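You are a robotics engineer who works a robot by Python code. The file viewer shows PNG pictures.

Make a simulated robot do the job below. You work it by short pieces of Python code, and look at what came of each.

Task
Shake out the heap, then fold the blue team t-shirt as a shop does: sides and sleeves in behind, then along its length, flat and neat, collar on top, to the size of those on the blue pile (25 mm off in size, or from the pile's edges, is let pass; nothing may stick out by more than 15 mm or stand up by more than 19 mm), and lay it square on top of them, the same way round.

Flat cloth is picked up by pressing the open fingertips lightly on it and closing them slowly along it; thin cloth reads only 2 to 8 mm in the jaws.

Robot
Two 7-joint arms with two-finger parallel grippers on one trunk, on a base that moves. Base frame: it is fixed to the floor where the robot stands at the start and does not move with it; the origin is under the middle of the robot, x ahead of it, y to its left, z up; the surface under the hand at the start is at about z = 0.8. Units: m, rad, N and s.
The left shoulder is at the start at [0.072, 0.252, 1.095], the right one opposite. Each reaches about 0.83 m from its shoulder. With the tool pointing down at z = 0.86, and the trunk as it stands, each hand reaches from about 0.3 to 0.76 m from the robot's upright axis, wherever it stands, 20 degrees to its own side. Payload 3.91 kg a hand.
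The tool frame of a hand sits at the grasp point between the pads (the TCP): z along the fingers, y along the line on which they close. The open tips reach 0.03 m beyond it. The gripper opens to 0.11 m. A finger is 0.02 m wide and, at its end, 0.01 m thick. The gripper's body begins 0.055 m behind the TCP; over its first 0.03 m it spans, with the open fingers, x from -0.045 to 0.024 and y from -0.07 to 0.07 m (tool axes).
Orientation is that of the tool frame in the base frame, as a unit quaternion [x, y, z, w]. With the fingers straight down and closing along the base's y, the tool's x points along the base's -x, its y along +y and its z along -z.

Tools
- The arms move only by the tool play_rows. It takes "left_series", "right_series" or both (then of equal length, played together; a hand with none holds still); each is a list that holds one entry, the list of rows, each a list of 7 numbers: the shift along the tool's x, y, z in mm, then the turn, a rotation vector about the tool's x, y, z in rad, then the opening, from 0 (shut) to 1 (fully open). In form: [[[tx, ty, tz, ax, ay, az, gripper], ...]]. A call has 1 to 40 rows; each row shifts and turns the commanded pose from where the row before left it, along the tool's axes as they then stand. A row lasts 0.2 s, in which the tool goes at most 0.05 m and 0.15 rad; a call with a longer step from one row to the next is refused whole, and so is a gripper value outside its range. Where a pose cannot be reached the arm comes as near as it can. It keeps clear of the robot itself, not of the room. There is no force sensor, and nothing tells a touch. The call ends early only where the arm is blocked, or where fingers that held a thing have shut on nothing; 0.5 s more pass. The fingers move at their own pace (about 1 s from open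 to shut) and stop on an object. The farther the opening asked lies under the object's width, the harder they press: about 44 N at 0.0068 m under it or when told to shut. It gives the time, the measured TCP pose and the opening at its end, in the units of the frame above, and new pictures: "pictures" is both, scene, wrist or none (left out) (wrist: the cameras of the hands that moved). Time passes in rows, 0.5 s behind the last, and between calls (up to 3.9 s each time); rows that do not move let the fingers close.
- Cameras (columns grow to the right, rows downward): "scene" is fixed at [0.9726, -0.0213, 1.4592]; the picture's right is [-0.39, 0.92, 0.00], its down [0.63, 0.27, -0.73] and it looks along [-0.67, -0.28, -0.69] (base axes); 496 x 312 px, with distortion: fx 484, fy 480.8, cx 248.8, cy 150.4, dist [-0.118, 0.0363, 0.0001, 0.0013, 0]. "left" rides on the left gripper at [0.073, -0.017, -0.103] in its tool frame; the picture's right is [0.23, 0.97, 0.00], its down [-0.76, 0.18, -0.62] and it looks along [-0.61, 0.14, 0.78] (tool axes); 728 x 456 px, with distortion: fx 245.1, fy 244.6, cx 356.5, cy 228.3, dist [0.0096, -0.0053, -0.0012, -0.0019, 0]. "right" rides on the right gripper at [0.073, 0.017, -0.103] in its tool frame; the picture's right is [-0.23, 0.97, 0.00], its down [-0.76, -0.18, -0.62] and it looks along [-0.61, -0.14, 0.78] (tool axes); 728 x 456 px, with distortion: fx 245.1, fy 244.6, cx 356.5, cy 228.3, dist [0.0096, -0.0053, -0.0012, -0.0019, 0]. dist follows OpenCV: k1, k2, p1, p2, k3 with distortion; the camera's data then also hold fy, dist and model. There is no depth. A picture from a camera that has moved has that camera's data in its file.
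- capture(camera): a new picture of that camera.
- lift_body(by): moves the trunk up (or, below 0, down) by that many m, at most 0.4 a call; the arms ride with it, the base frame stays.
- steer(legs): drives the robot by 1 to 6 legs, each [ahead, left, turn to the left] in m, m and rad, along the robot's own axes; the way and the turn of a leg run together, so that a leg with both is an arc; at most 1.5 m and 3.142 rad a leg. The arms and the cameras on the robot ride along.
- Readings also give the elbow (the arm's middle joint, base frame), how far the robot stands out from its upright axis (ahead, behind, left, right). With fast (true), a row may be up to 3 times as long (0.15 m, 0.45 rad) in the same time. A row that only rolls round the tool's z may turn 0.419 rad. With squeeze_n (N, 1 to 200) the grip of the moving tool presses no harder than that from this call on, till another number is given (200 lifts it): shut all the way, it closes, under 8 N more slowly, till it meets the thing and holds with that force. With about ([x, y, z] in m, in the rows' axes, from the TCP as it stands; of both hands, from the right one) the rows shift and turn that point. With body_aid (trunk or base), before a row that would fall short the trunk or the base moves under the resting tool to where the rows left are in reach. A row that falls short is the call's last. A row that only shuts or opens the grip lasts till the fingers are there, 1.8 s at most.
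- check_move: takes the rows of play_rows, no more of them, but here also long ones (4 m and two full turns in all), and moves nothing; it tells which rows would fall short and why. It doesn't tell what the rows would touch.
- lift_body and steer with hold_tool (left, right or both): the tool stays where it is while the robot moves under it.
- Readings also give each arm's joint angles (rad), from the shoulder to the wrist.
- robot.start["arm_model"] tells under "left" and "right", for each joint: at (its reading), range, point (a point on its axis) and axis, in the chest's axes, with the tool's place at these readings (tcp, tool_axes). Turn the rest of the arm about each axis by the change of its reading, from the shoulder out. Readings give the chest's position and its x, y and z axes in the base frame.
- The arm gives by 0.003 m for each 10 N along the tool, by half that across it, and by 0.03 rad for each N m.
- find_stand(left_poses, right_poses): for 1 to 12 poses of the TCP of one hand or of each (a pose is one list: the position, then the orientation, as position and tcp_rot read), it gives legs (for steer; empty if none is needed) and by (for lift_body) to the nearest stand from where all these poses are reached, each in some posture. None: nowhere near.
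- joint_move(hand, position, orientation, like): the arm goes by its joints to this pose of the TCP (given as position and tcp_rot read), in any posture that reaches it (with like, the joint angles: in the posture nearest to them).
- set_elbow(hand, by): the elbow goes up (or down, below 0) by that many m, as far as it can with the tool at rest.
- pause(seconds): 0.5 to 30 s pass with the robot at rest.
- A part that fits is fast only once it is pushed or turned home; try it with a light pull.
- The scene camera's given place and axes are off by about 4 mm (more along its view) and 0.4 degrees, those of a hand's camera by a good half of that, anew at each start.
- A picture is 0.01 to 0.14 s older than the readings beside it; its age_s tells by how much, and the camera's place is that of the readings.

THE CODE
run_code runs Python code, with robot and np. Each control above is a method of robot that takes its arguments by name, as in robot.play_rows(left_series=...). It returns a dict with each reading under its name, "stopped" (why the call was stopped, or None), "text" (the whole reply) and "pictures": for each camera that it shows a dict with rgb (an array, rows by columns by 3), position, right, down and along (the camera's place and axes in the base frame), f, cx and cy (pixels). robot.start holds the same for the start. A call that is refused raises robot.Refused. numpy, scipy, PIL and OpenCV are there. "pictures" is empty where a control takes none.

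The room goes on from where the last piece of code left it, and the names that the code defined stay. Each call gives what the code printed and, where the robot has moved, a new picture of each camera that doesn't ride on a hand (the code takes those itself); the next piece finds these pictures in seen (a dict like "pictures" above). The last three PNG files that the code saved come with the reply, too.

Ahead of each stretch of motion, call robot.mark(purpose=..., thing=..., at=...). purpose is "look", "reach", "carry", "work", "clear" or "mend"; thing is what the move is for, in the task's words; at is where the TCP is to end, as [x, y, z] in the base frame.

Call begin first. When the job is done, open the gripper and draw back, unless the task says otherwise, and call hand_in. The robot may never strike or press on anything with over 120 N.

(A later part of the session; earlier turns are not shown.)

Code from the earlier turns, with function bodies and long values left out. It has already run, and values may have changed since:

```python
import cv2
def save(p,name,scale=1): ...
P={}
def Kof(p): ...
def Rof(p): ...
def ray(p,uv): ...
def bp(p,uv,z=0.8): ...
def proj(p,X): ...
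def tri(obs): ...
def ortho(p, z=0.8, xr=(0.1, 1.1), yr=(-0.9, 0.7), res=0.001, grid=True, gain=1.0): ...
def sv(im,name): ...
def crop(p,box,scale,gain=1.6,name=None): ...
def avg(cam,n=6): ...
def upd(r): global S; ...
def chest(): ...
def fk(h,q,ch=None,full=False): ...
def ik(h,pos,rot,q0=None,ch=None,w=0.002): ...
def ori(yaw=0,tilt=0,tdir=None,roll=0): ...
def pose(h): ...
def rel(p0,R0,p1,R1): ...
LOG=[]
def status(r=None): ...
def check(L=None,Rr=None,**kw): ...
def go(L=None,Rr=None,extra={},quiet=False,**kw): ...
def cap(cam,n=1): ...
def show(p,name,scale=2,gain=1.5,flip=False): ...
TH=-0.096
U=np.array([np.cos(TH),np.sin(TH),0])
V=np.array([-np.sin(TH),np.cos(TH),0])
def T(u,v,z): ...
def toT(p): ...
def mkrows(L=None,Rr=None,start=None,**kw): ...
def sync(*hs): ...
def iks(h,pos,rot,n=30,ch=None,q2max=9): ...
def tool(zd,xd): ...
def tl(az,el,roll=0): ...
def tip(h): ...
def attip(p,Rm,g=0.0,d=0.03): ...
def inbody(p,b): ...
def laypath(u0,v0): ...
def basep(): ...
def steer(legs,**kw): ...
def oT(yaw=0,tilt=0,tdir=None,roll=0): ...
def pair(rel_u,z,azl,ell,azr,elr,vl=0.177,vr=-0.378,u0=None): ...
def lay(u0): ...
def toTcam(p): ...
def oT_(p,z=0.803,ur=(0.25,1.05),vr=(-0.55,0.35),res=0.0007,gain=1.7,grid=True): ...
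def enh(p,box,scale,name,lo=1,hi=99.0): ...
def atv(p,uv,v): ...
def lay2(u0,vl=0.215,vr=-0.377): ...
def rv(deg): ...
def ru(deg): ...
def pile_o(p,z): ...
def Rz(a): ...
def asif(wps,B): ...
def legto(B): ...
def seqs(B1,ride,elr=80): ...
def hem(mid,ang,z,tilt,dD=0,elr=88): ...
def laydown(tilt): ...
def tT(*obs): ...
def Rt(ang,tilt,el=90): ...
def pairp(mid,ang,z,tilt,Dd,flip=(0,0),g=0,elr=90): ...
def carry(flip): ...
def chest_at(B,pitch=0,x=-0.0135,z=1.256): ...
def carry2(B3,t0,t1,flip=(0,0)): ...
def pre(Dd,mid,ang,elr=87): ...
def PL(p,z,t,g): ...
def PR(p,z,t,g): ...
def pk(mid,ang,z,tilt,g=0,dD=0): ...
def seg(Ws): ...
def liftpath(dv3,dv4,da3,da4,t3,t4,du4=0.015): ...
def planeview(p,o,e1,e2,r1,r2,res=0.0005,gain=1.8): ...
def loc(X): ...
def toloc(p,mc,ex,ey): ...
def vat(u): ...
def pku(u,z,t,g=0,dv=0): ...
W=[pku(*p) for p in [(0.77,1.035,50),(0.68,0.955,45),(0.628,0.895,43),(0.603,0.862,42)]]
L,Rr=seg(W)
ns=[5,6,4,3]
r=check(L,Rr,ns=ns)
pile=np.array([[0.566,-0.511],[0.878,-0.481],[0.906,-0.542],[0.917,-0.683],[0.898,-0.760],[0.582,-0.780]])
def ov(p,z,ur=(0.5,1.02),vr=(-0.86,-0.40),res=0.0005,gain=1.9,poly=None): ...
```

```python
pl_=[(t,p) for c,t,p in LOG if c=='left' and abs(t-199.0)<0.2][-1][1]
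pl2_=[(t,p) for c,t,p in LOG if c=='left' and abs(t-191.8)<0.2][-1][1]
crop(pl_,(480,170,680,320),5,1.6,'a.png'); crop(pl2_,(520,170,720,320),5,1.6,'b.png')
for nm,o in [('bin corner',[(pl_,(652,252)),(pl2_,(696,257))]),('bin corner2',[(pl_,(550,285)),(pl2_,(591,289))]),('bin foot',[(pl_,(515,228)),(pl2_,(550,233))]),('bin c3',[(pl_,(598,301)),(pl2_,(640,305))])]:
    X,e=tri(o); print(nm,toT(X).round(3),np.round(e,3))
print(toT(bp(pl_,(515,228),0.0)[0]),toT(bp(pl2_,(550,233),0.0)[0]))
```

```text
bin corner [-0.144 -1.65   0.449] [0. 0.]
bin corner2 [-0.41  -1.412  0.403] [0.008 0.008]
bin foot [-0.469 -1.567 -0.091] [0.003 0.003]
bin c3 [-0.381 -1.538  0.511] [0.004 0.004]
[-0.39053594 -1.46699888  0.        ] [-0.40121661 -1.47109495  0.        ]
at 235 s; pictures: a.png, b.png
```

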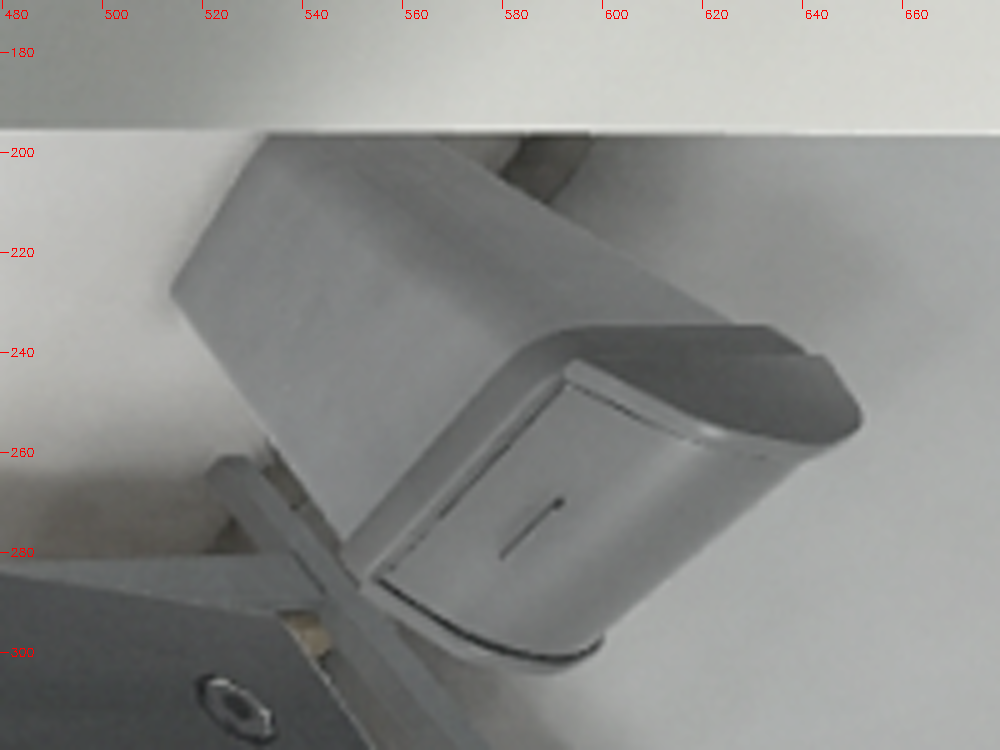

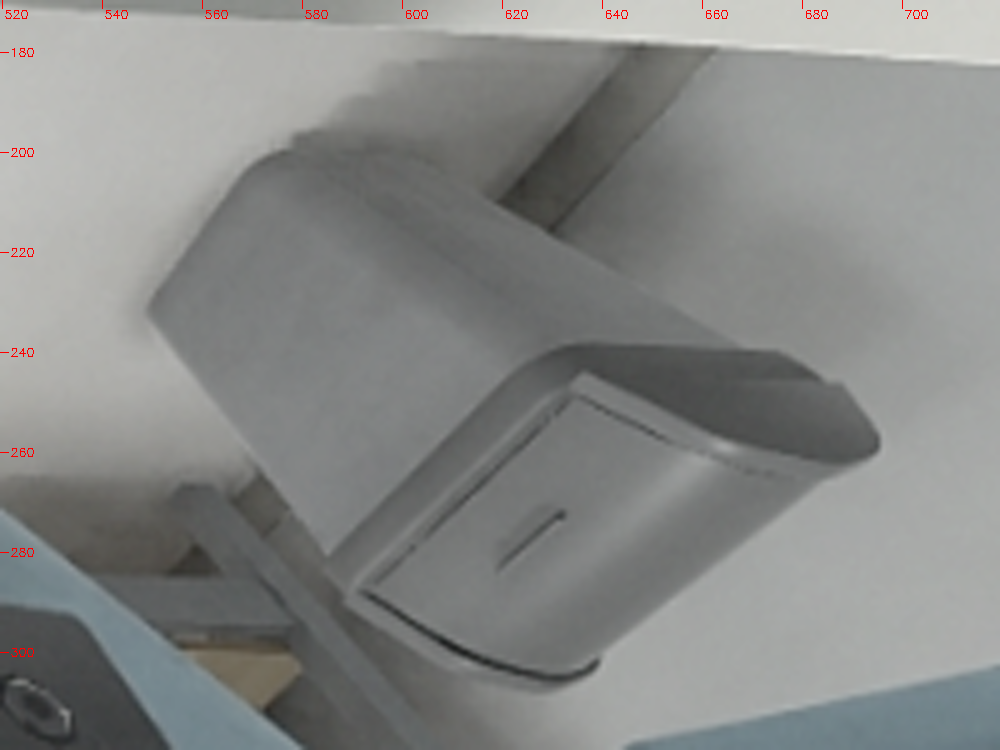

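```python
b=toT(basep()[0]); hd=np.degrees(basep()[1]-TH); print(b,hd)
def relp(f,l,angrel,z,t,g=0):
    c,s_=np.cos(np.radians(hd)),np.sin(np.radians(hd))
    return pk((b[0]+f*c-l*s_,b[1]+f*s_+l*c),hd+angrel,z,t,g)
lift=[pku(0.625,0.93,42),pku(0.66,1.04,42),pku(0.69,1.14,42),pku(0.69,1.195,42)]
def tryline(H,ang,f0,l0,items):
    rel=ang-H; dv=np.array([np.cos(np.radians(rel+90)),np.sin(np.radians(rel+90))])
    W=list(lift)+[relp((0.57+f0)/2,l0/2,(rel-90)/2,1.195,34)]+[relp(*(np.array([f0,l0])+x*dv),rel,z,t) for x,z,t in items]
    L,Rr=seg(W); return check(L,Rr,ns=[2,2,2,1,3,3]+[2]*(len(items)-1),step=0.2,rstep=1)
for H in (35,42):
  for f0,l0 in [(0.52,0.0),(0.52,-0.04),(0.50,0.03)]:
    print(H,f0,l0)
    tryline(H,-6,f0,l0,[(0,1.19,25),(0.02,1.112,20),(0.09,1.04,15),(-0.14,1.04,5),(-0.05,0.95,0),(0.04,0.87,-8),(0.08,0.815,-12)])
```

```text
[ 0.11982921 -0.66015371  0.        ] 2.0626480624709638
35 0.52 0.0
25 rows: left hand would fall short: row 11, 12, 13, 14 (row 11: the arm would meet the robot's body; short by 0.006 m and 0.035 rad; another posture of the arm reaches the last pose; with body_aid the robot looks for a place from which the rows are in reach)
right hand would fall short: row 24, 25 (row 24: the arm is stretched; short by 0.007 m and 0.0 rad; no clear posture reaches the last pose from here; it does with the base 0.1 m ahead and 0.0 to the left; it does with the tool turned by [0.367, -0.367, 0.0] rad about the base axes; with body_aid the robot looks for a place from which the rows are in reach)
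35 0.52 -0.04
25 rows: left hand would fall short: row 11, 12, 13, 14, 15, 16 (row 11: the arm would meet the robot's body; short by 0.027 m and 0.157 rad; another posture of the arm reaches the last pose; with body_aid the robot looks for a place from which the rows are in reach)
right hand would fall short: row 25 (row 25: the arm is stretched; short by 0.022 m and 0.017 rad; the last pose is in reach with the trunk moved by -0.15 m; with body_aid the robot looks for a place from which the rows are in reach)
35 0.5 0.03
25 rows: left hand would fall short: row 12, 13, 14, 19 (row 12: the arm would meet the robot's body; short by 0.022 m and 0.14 rad; another posture of the arm reaches the last pose; with body_aid the robot looks for a place from which the rows are in reach)
right hand would fall short: row 25 (row 25: the arm is stretched; short by 0.038 m and 0.035 rad; no clear posture reaches the last pose from here; it does with the base 0.1 m ahead and 0.0 to the left; it does with the tool turned by [0.367, -0.367, 0.0] rad about the base axes; with body_aid the robot looks for a place from which the rows are in reach)
42 0.52 0.0
25 rows: left hand would fall short: row 12, 13, 19 (row 12: the arm would meet the robot's body; short by 0.01 m and 0.07 rad; another posture of the arm reaches the last pose; with body_aid the robot looks for a place from which the rows are in reach)
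right hand would fall short: row 25 (row 25: the arm is stretched; short by 0.032 m and 0.035 rad; no clear posture reaches the last pose from here; it does with the base 0.1 m ahead and 0.0 to the left; it does with the tool turned by [0.314, -0.419, 0.0] rad about the base axes; with body_aid the robot looks for a place from which the rows are in reach)
42 0.52 -0.04
25 rows: left hand would fall short: row 11, 12, 13, 14, 15 (row 11: the arm would meet the robot's body; short by 0.016 m and 0.087 rad; another posture of the arm reaches the last pose; with body_aid the robot looks for a place from which the rows are in reach)
right hand would fall short: row 25 (row 25: the arm is stretched; short by 0.013 m and 0.017 rad; the last pose is in reach with the trunk moved by -0.05 m; with body_aid the robot looks for a place from which the rows are in reach)
42 0.5 0.03
25 rows: left hand would fall short: row 13, 19 (row 13: the arm would meet the robot's body; short by 0.017 m and 0.105 rad; another posture of the arm reaches the last pose; with body_aid the robot looks for a place from which the rows are in reach)
right hand would fall short: row 25 (row 25: the arm would meet the robot's body; short by 0.026 m and 0.035 rad; no clear posture reaches the last pose from here; it does with the base 0.1 m ahead and 0.0 to the left; it does with the tool turned by [0.314, -0.419, 0.0] rad about the base axes; with body_aid the robot looks for a place from which the rows are in reach)
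at 235 s; pictures: scene
```

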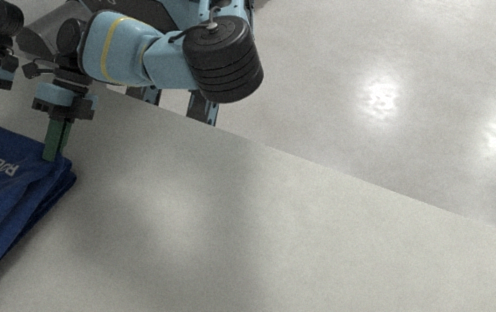

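```python
H=35; ANG2=-6; f0,l0=0.56,0.015
r=tryline(H,ANG2,f0,l0,[(0,1.19,27),(0.01,1.112,20),(0.05,1.02,14),(-0.20,1.02,5),(-0.11,0.94,0),(-0.055,0.86,-8),(-0.035,0.815,-10)])
r=tryline(H,ANG2,f0,l0,[(0,1.19,27),(0.01,1.112,20),(0.04,1.02,14),(-0.19,1.02,5),(-0.11,0.94,0),(-0.065,0.86,-8),(-0.045,0.815,-8)])
W=list(lift)+[relp(0.57,0.004,-78,1.195,38),relp(0.57,0.008,-66,1.195,34),relp(0.565,0.012,-53,1.193,30),relp(f0,l0,ANG2-H,1.19,27)]
L,Rr=seg(W); ns=[3,4,4,2,2,2,2,3]
r=check(L,Rr,ns=ns)
if 'short' not in r['text']:
    robot.mark(purpose='mend',thing='blue t-shirt: take it off the pile to refold the slipped flaps',at=Rr[-1][0].tolist())
    go(L,Rr,ns=ns)
    for c in ['scene','left','right']: cap(c,4)
    show(P['left'],'l.png',1.5,1.6); show(P['right'],'r.png',1.5,1.6)
```

```text
25 rows: every row is in reach
25 rows: every row is in reach
22 rows: every row is in reach
22 rows
left [0.5285, -0.6198, 1.2168] w 0.0067 q [2.81, 0.22, -1.58, 1.51, -1.29, 2.01, 0.51] elb [0.3959, -0.392, 1.312]  err mm [0.3 0.5 0.1] rot 0.004
right [0.684, -0.7728, 1.2165] w 0.0065 q [2.48, 0.24, -1.26, 0.97, -1.45, 1.64, -1.58] elb [0.4129, -0.994, 1.2271]  err mm [-0.4  0.6 -0.2] rot 0.006
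t 239.7 chest [0.1114, -0.6713, 1.1048] base [0.056, -0.6686, -0.06]
at 240 s; pictures: scene, l.png, r.png
```

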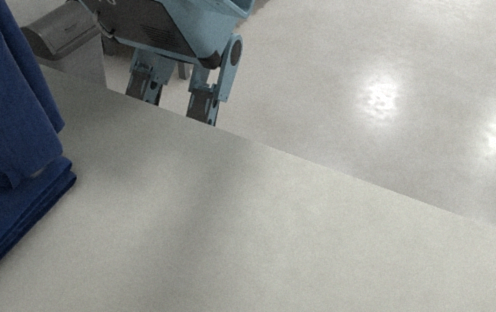

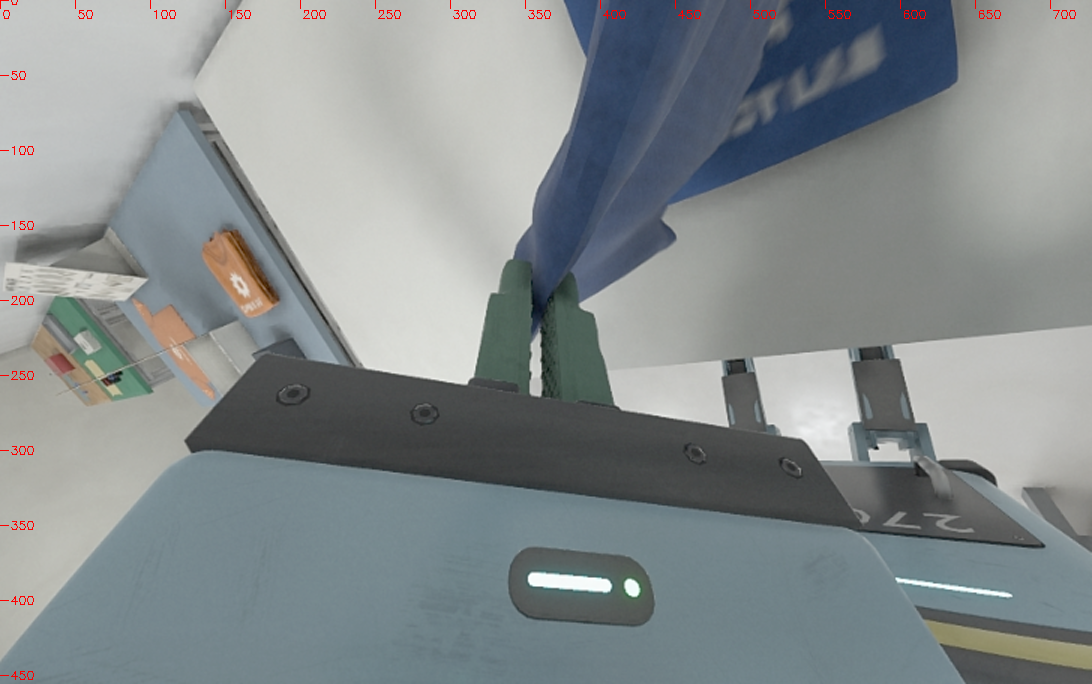

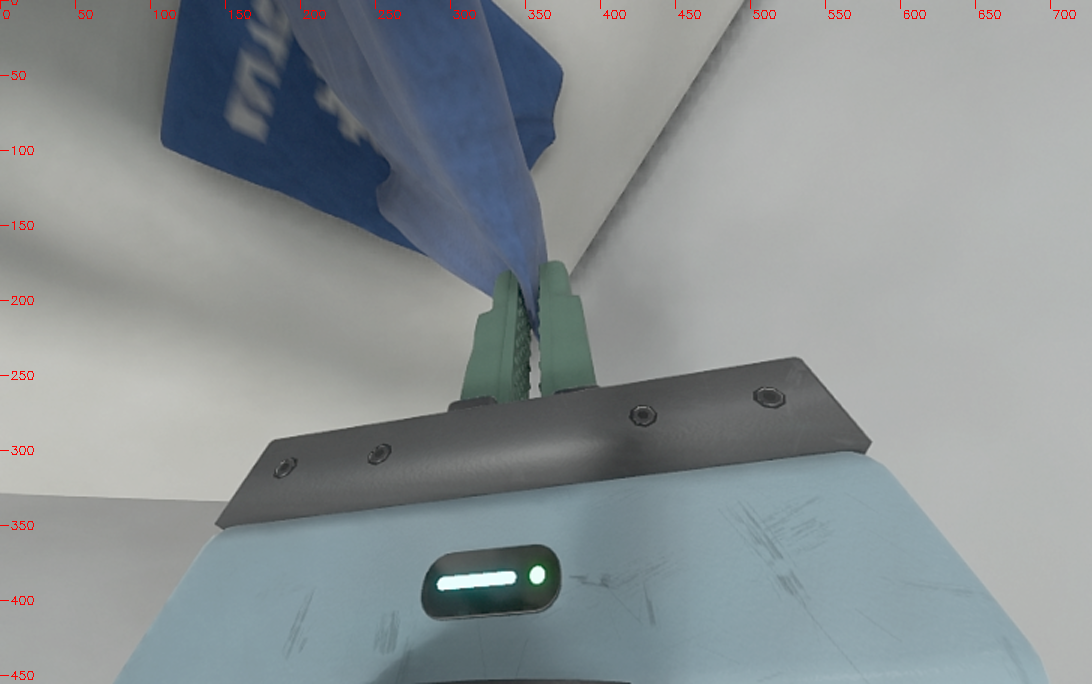

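```python
def basefor(mid,H,f,l):
    c,s_=np.cos(np.radians(H)),np.sin(np.radians(H)); return (mid[0]-f*c+l*s_,mid[1]-f*s_-l*c,H)
B4=basefor((0.495,-0.47),35,f0,l0); print(B4,legto(B4))
robot.mark(purpose='mend',thing='blue t-shirt: carry it back over the free table',at=T(0.60,-0.49,1.216).tolist())
steer([legto(B4)])
for c in ['scene','left','right']: cap(c,4)
print(toT(tip('left')),toT(tip('right')))
show(P['scene'],'s.png',2.4,1.7); show(P['left'],'l.png',1.5,1.6); show(P['right'],'r.png',1.5,1.6)
```

```text
(np.float64(0.04487850174343022), np.float64(-0.8034900850209206), 35) [-0.08006113688029219, -0.14054586014716616, 0.5748652381980153]
left [0.3802, -0.5223, 1.2169] w 0.0066 q [2.81, 0.22, -1.58, 1.5, -1.29, 2.01, 0.51] elb [0.144, -0.4029, 1.3121]  err mm [0. 0. 0.] rot 0.000
right [0.5942, -0.5652, 1.2171] w 0.0065 q [2.48, 0.24, -1.26, 0.98, -1.45, 1.64, -1.58] elb [0.488, -0.8979, 1.227]  err mm [0. 0. 0.] rot 0.000
t 242.4 chest [0.0593, -0.7935, 1.1049] base [0.0084, -0.8201, 0.516]
base in table frame [ 0.087 -0.816  0.   ] 0.612 stands out [0.67, 0.3, 0.36, 0.38]
[ 0.42976568 -0.46985781  1.19018612] [ 0.64713239 -0.49212295  1.19036034]
at 243 s; pictures: scene, s.png, l.png, r.png
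```

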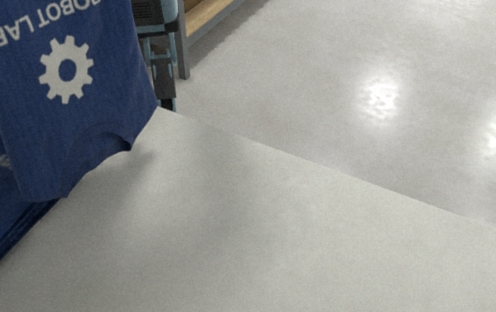

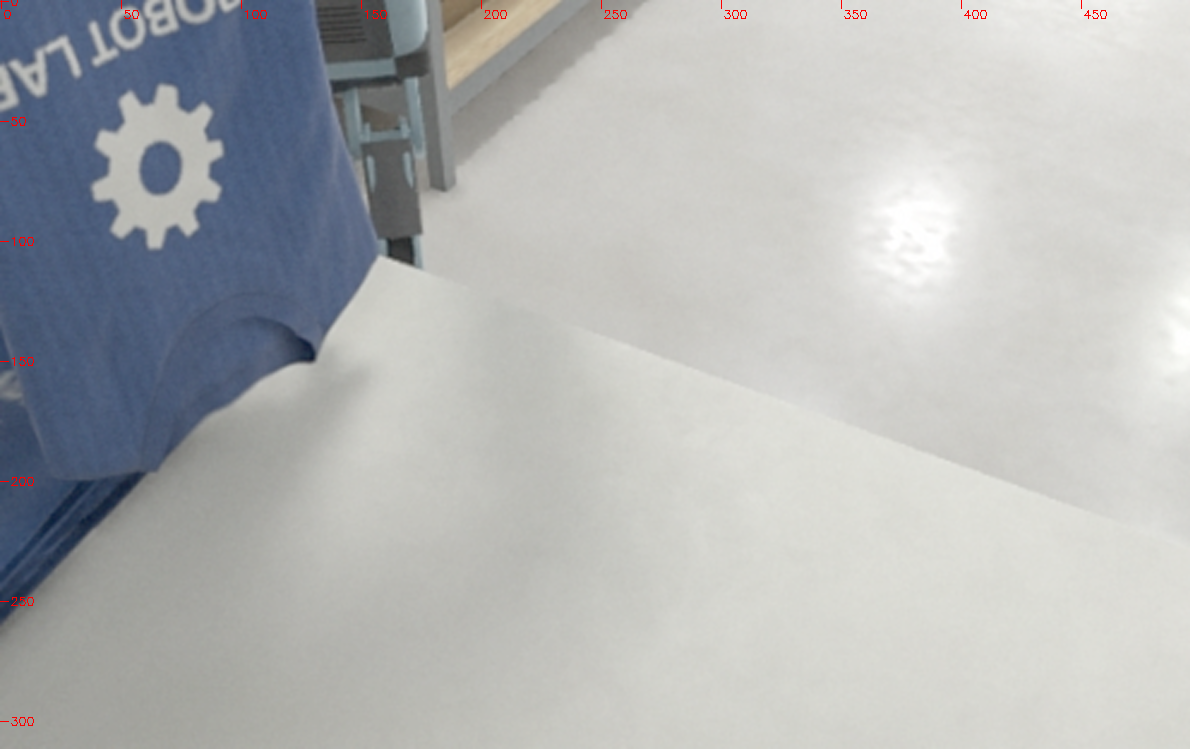

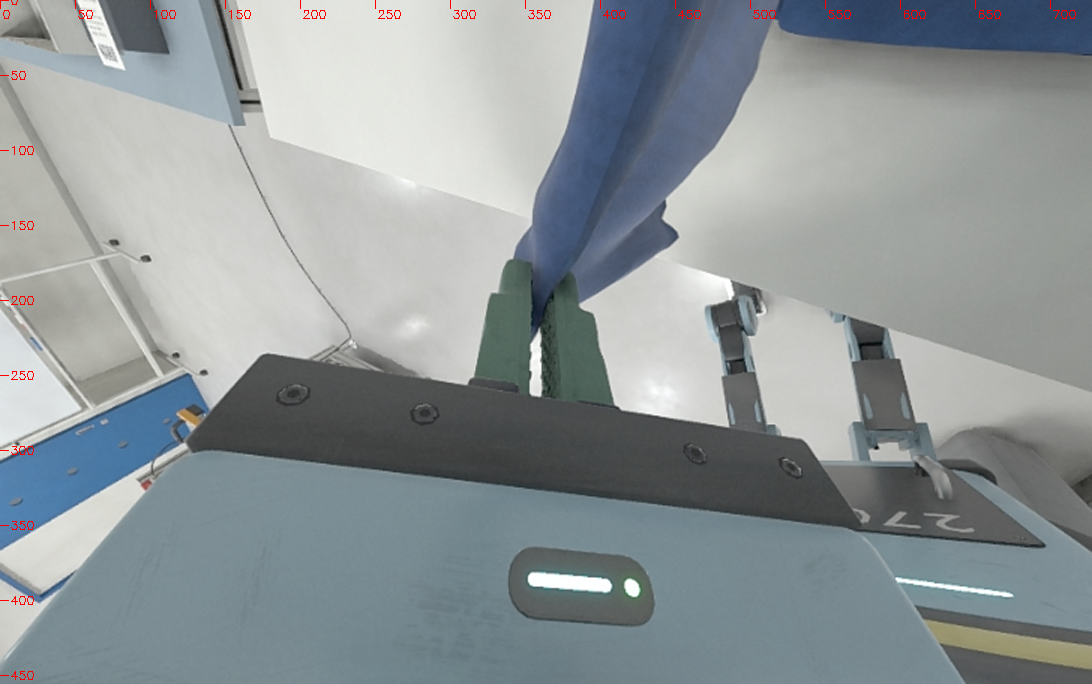

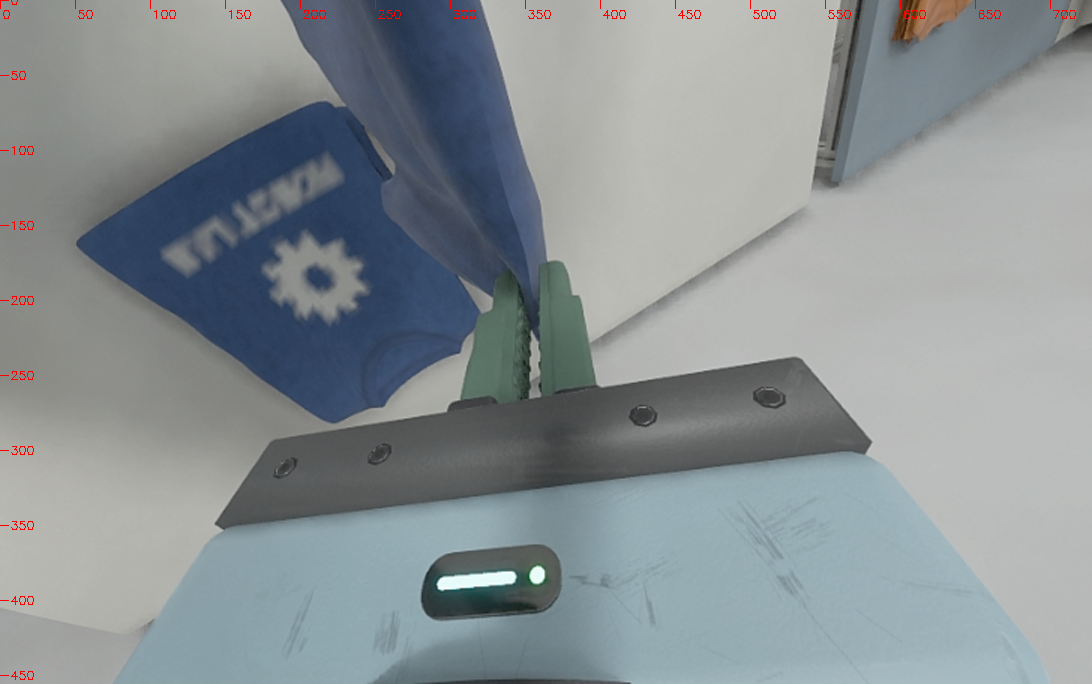

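```python
def midnow(): return (toT(tip('left'))[:2]+toT(tip('right'))[:2])/2
def ride(du,dv,hold=None):
    p0,h0=basep(); d=Rz(-h0)@(du*U+dv*V); return steer([[float(d[0]),float(d[1]),0.0]],**({'hold_tool':hold} if hold else {}))
m=midnow()
W=[pk(m+[0,0.008],-6,1.14,23),pk(m+[0,0.02],-5.5,1.112,20)]; L,Rr=seg(W)
r=check(L,Rr,ns=[3,2])
if 'short' not in r['text']:
    robot.mark(purpose='mend',thing='blue t-shirt: lay it back on the table, face down',at=pk((0.54,-0.06),-3,0.815,-8)[1][0].tolist())
    go(L,Rr,ns=[3,2],quiet=True)
    ride(0.0,0.125)
    for c in ['scene']: cap(c,4)
    show(P['scene'],'s.png',2.4,1.7); print(midnow())
```

```text
5 rows: every row is in reach
left [0.3937, -0.3737, 1.1398] w 0.0066 q [2.66, 0.34, -1.6, 1.66, -1.31, 1.88, 0.58] elb [0.156, -0.233, 1.2681]  err mm [0. 0. 0.] rot 0.000
right [0.6087, -0.4152, 1.1398] w 0.0064 q [2.38, 0.18, -1.33, 0.95, -1.5, 1.62, -1.59] elb [0.502, -0.7473, 1.196]  err mm [0. 0. 0.] rot 0.000
t 250.2 chest [0.0712, -0.6682, 1.1048] base [0.0237, -0.6966, 0.522]
base in table frame [ 0.09  -0.691  0.   ] 0.618 stands out [0.69, 0.3, 0.39, 0.36]
[ 0.53778208 -0.33440031]
at 250 s; pictures: scene, s.png
```

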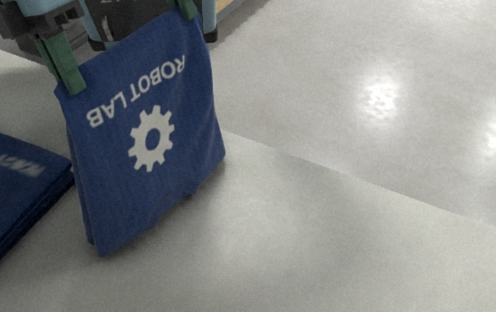

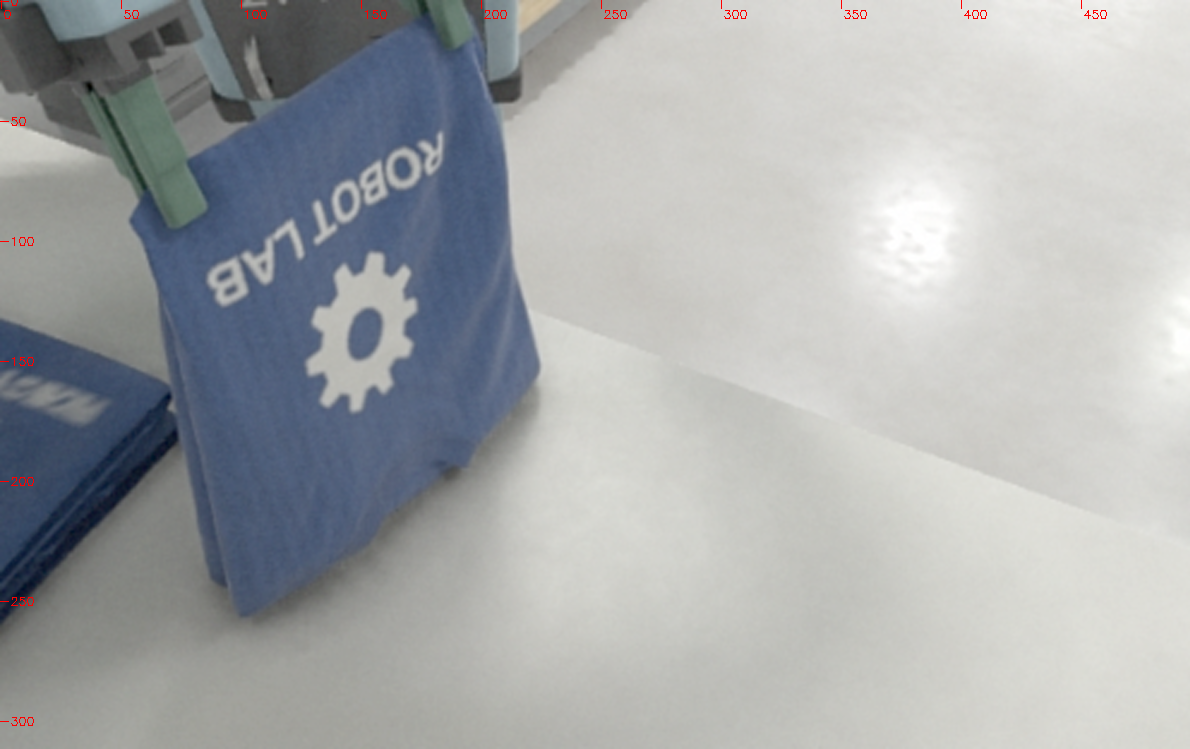

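```python
cap('left',4); cap('right',4)
crop(P['scene'],(80,130,250,270),6.5,2.1,'a.png')
print([toT(bp(P['scene'],uv,0.803)[0]).round(3) for uv in [(101,256),(224,155),(193,194),(157,222)]])
crop(P['left'],(330,0,580,220),4,1.9,'b.png'); crop(P['right'],(150,0,400,220),4,1.9,'c.png')
```

```text
[array([ 0.694, -0.349,  0.803]), array([ 0.393, -0.292,  0.803]), array([ 0.508, -0.29 ,  0.803]), array([ 0.592, -0.31 ,  0.803])]
at 252 s; pictures: a.png, b.png, c.png
```

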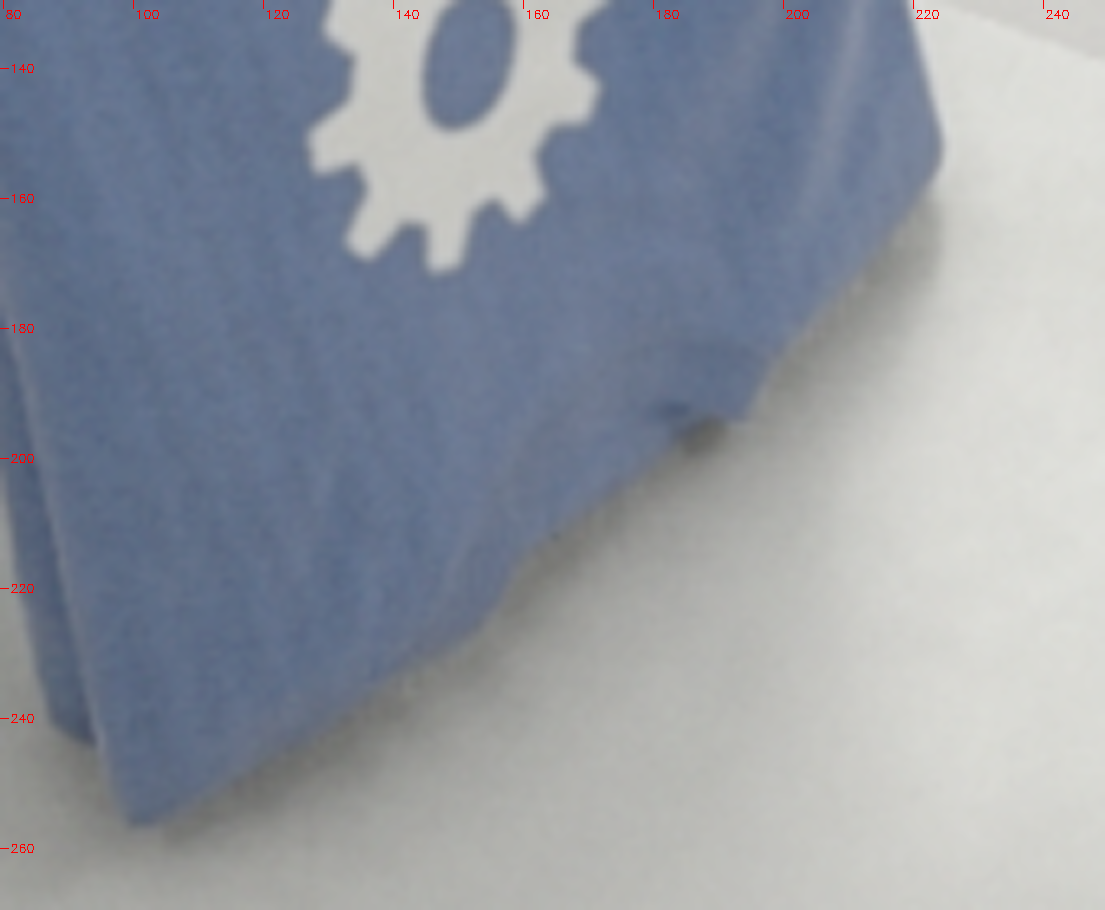

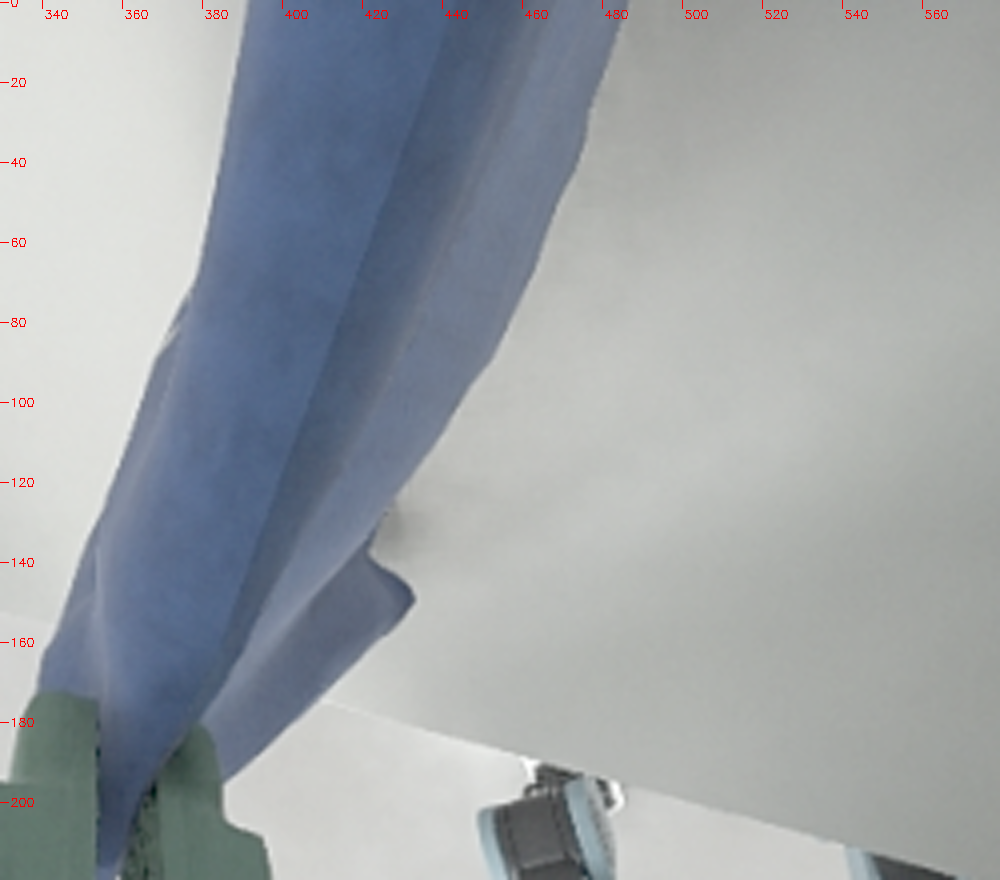

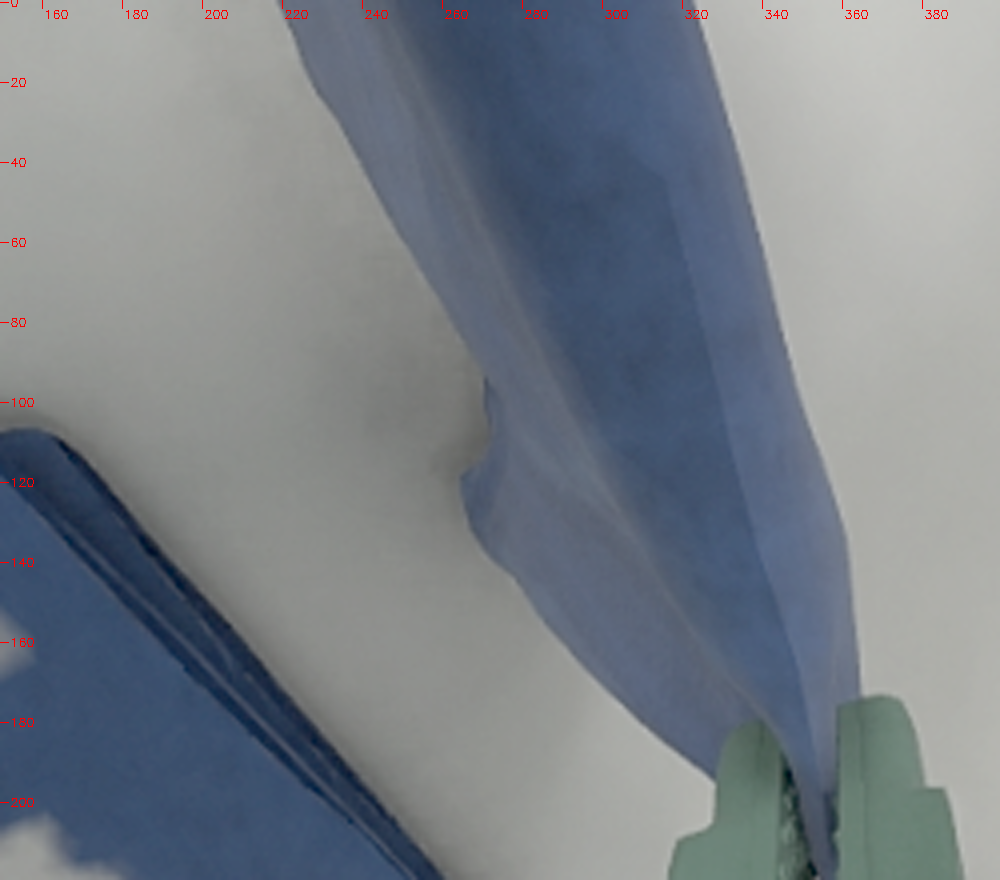

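```python
m=midnow()
W=[pk(m+[0,0.02],-5,1.075,18),pk(m+[0,0.035],-4,1.025,12)]; L,Rr=seg(W)
r=check(L,Rr,ns=[3,3])
if 'short' not in r['text']:
    go(L,Rr,ns=[3,3],quiet=True)
    ride(0.0,0.135)
    cap('scene',4); show(P['scene'],'s.png',2.4,1.7); m=midnow(); print(m)
    b=toT(basep()[0]); hd=np.degrees(basep()[1]-TH)
    for dv,du in [(0.24,0.02),(0.26,0.02),(0.22,0.02)]:
        B5=(b[0]+du,b[1]+dv,hd)
        W=[pk(m,-4,1.025,12),pk(m+[0,0.09],-3,0.935,0),pk((m[0],-0.015),-3,0.86,-8),pk((m[0],0.012),-3,0.816,-12)]; L,Rr=seg(W)
        print(np.round(B5,3)); check(asif(L,B5),asif(Rr,B5),step=0.05)
```

```text
6 rows: every row is in reach
left [0.4124, -0.2055, 1.0542] w 0.0066 q [2.49, 0.47, -1.64, 1.74, -1.38, 1.74, 0.57] elb [0.162, -0.0582, 1.213]  err mm [0. 0. 0.] rot 0.000
right [0.6282, -0.2416, 1.0546] w 0.0064 q [2.29, -0.04, -1.41, 0.64, -1.54, 1.61, -1.74] elb [0.487, -0.5489, 1.1652]  err mm [0. 0. 0.] rot 0.000
t 255.4 chest [0.0864, -0.5361, 1.1049] base [0.0403, -0.5648, 0.523]
base in table frame [ 0.094 -0.558  0.   ] 0.619 stands out [0.72, 0.3, 0.44, 0.31]
[ 0.53979412 -0.16635029]
[ 0.114 -0.318 35.466]
12 rows: every row is in reach
[ 0.114 -0.298 35.466]
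13 rows: every row is in reach
[ 0.114 -0.338 35.466]
12 rows: right hand would fall short: row 12 (row 12: the arm would meet the robot's body; short by 0.01 m and 0.017 rad; the last pose is in reach with the trunk moved by -0.05 m; with body_aid the robot looks for a place from which the rows are in reach)
at 256 s; pictures: scene, s.png
```

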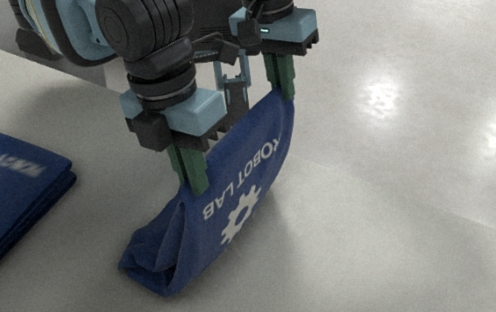

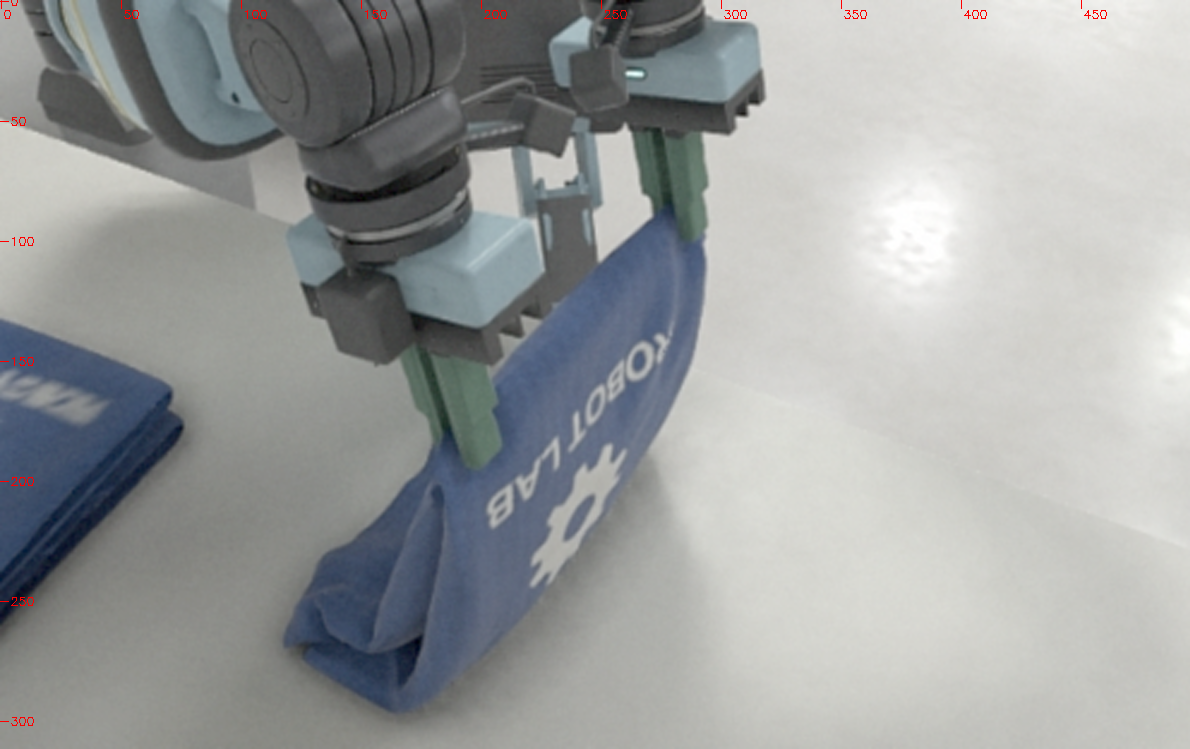

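```python
print(toT(bp(P['scene'],(119,268),0.81)[0]).round(3),toT(bp(P['scene'],(126,272),0.803)[0]).round(3))
r=ride(0.02,0.25,hold='both')
m=midnow(); print(m)
W=[pk(m+[0,0.09],-3,0.94,0),pk((m[0],-0.015),-3,0.865,-8),pk((m[0],0.012),-3,0.822,-12)]; L,Rr=seg(W)
r=check(L,Rr,ns=[5,5,3])
if 'short' not in r['text']:
    go(L,Rr,ns=[5,5,3])
    for c in ['scene','left','right']: cap(c,4)
    show(P['scene'],'s.png',2.4,1.7); sv(oT_(P['scene'],0.812,(0.33,0.78),(-0.45,0.08),0.0005),'o.png')
```

```text
[ 0.7   -0.304  0.81 ] [ 0.698 -0.294  0.803]
left [0.4125, -0.2137, 1.0541] w 0.0066 q [2.58, -0.05, -1.52, 1.78, -1.18, 1.69, 1.14] elb [0.299, 0.0368, 1.2478]  err mm [0. 0. 0.] rot 0.000
right [0.628, -0.2509, 1.0552] w 0.0064 q [2.23, 0.82, -1.3, 1.84, -1.42, 1.69, -1.38] elb [0.5932, -0.579, 1.136]  err mm [0. 0. 0.] rot 0.000
t 261.7 chest [0.1308, -0.2956, 1.1038] base [0.0834, -0.3222, 0.511]
base in table frame [ 0.114 -0.313  0.   ] 0.607 stands out [0.56, 0.3, 0.31, 0.55]
[ 0.5407248  -0.17509401]
13 rows: every row is in reach
13 rows
left [0.4317, -0.0178, 0.8511] w 0.0066 q [2.08, 0.58, -1.72, 1.87, -1.46, 1.29, 0.61] elb [0.2001, 0.2151, 1.085]  err mm [-0.2 -0.3 -0.2] rot 0.005
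right [0.6488, -0.0492, 0.851] w 0.0064 q [2.01, -0.12, -1.6, 0.58, -1.64, 1.69, -1.77] elb [0.52, -0.2861, 1.0639]  err mm [ 0.1  0.7 -0.3] rot 0.004
t 264.9 chest [0.1309, -0.2957, 1.104] base [0.0835, -0.3221, 0.511]
at 265 s; pictures: scene, s.png, o.png
```

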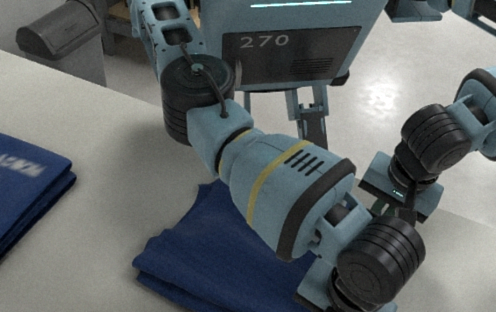

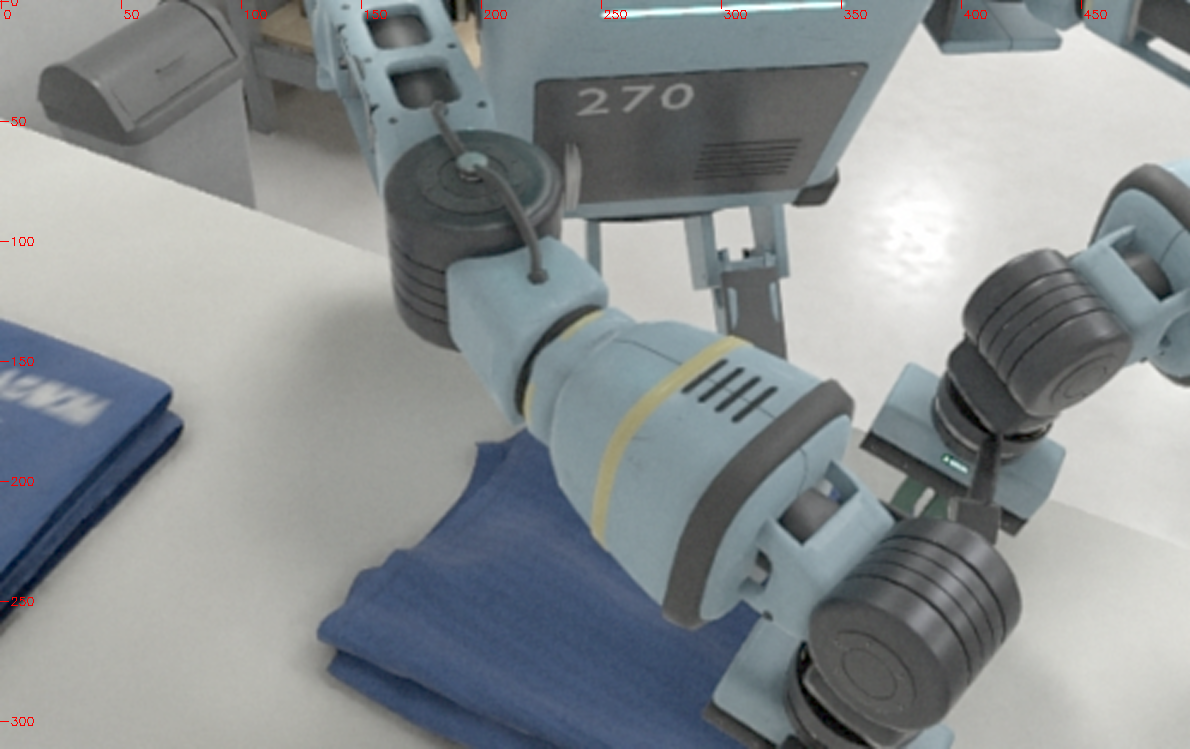

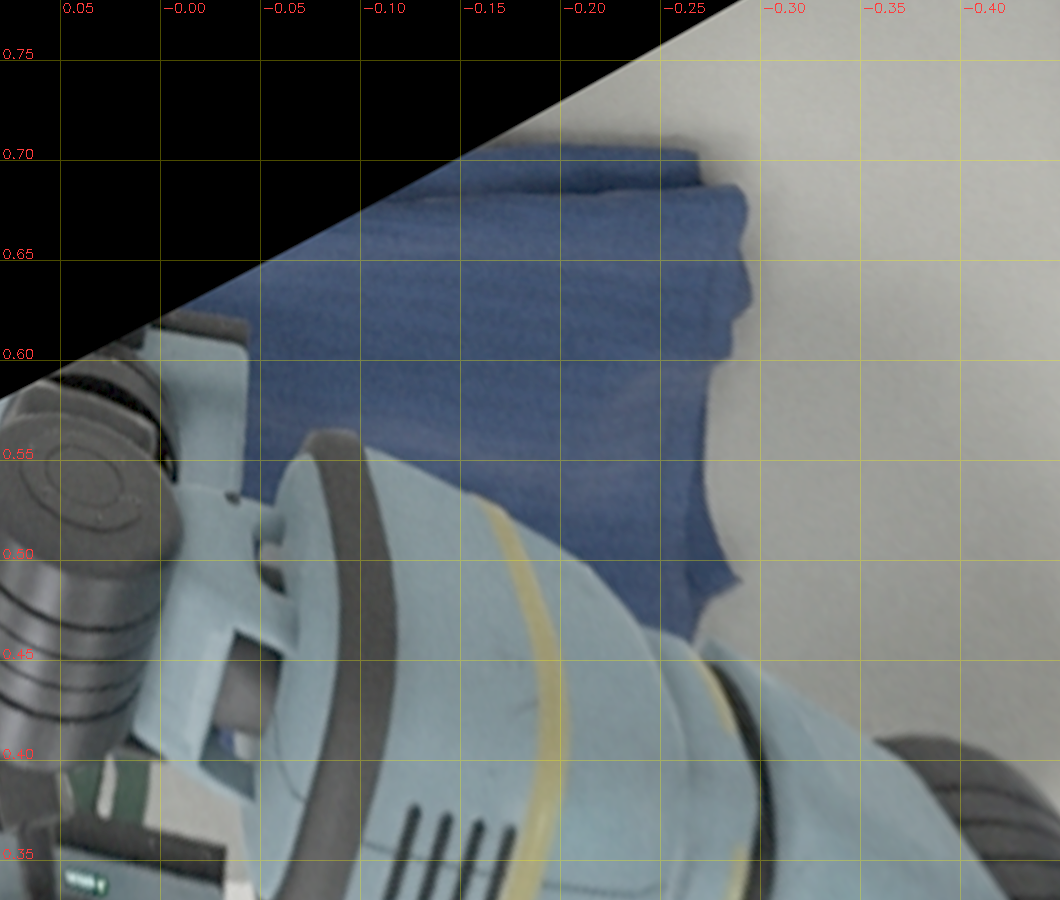

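```python
m=np.array([m[0],0.012])
W=[pk(m,-3,0.815,-12),pk(m+[0,0.004],-3,0.82,-10,0.3),pk(m+[0,0.004],-3,0.875,-6,0.33),pk((0.53,-0.15),-2,0.97,2,0.33,0.03)]; L,Rr=seg(W)
r=check(L,Rr,ns=[1,2,3,5])
if 'short' not in r['text']:
    robot.mark(purpose='clear',thing='blue t-shirt',at=Rr[-1][0].tolist())
    go(L,Rr,ns=[1,2,3,5])
    for c in ['scene','left','right']: cap(c,4)
    sv(oT_(P['left'],0.812,(0.33,0.78),(-0.40,0.10),0.0005),'ol.png'); sv(oT_(P['right'],0.812,(0.33,0.78),(-0.40,0.10),0.0005),'or.png'); show(P['scene'],'s.png',2.4,1.7)
```

```text
11 rows: every row is in reach
11 rows
left [0.3904, -0.1858, 0.9999] w 0.0365 q [2.42, 0.13, -1.55, 1.99, -1.26, 1.53, 1.22] elb [0.2909, 0.1, 1.202]  err mm [ 0.8 -0.9 -0.1] rot 0.002
right [0.6369, -0.2182, 0.9998] w 0.0366 q [2.17, 0.65, -1.39, 1.68, -1.49, 1.75, -1.44] elb [0.6031, -0.5239, 1.121]  err mm [ 0.4 -0.8 -0.2] rot 0.005
t 268.4 chest [0.1309, -0.2953, 1.1053] base [0.0835, -0.3221, 0.511]
at 268 s; pictures: scene, ol.png, or.png, s.png
```

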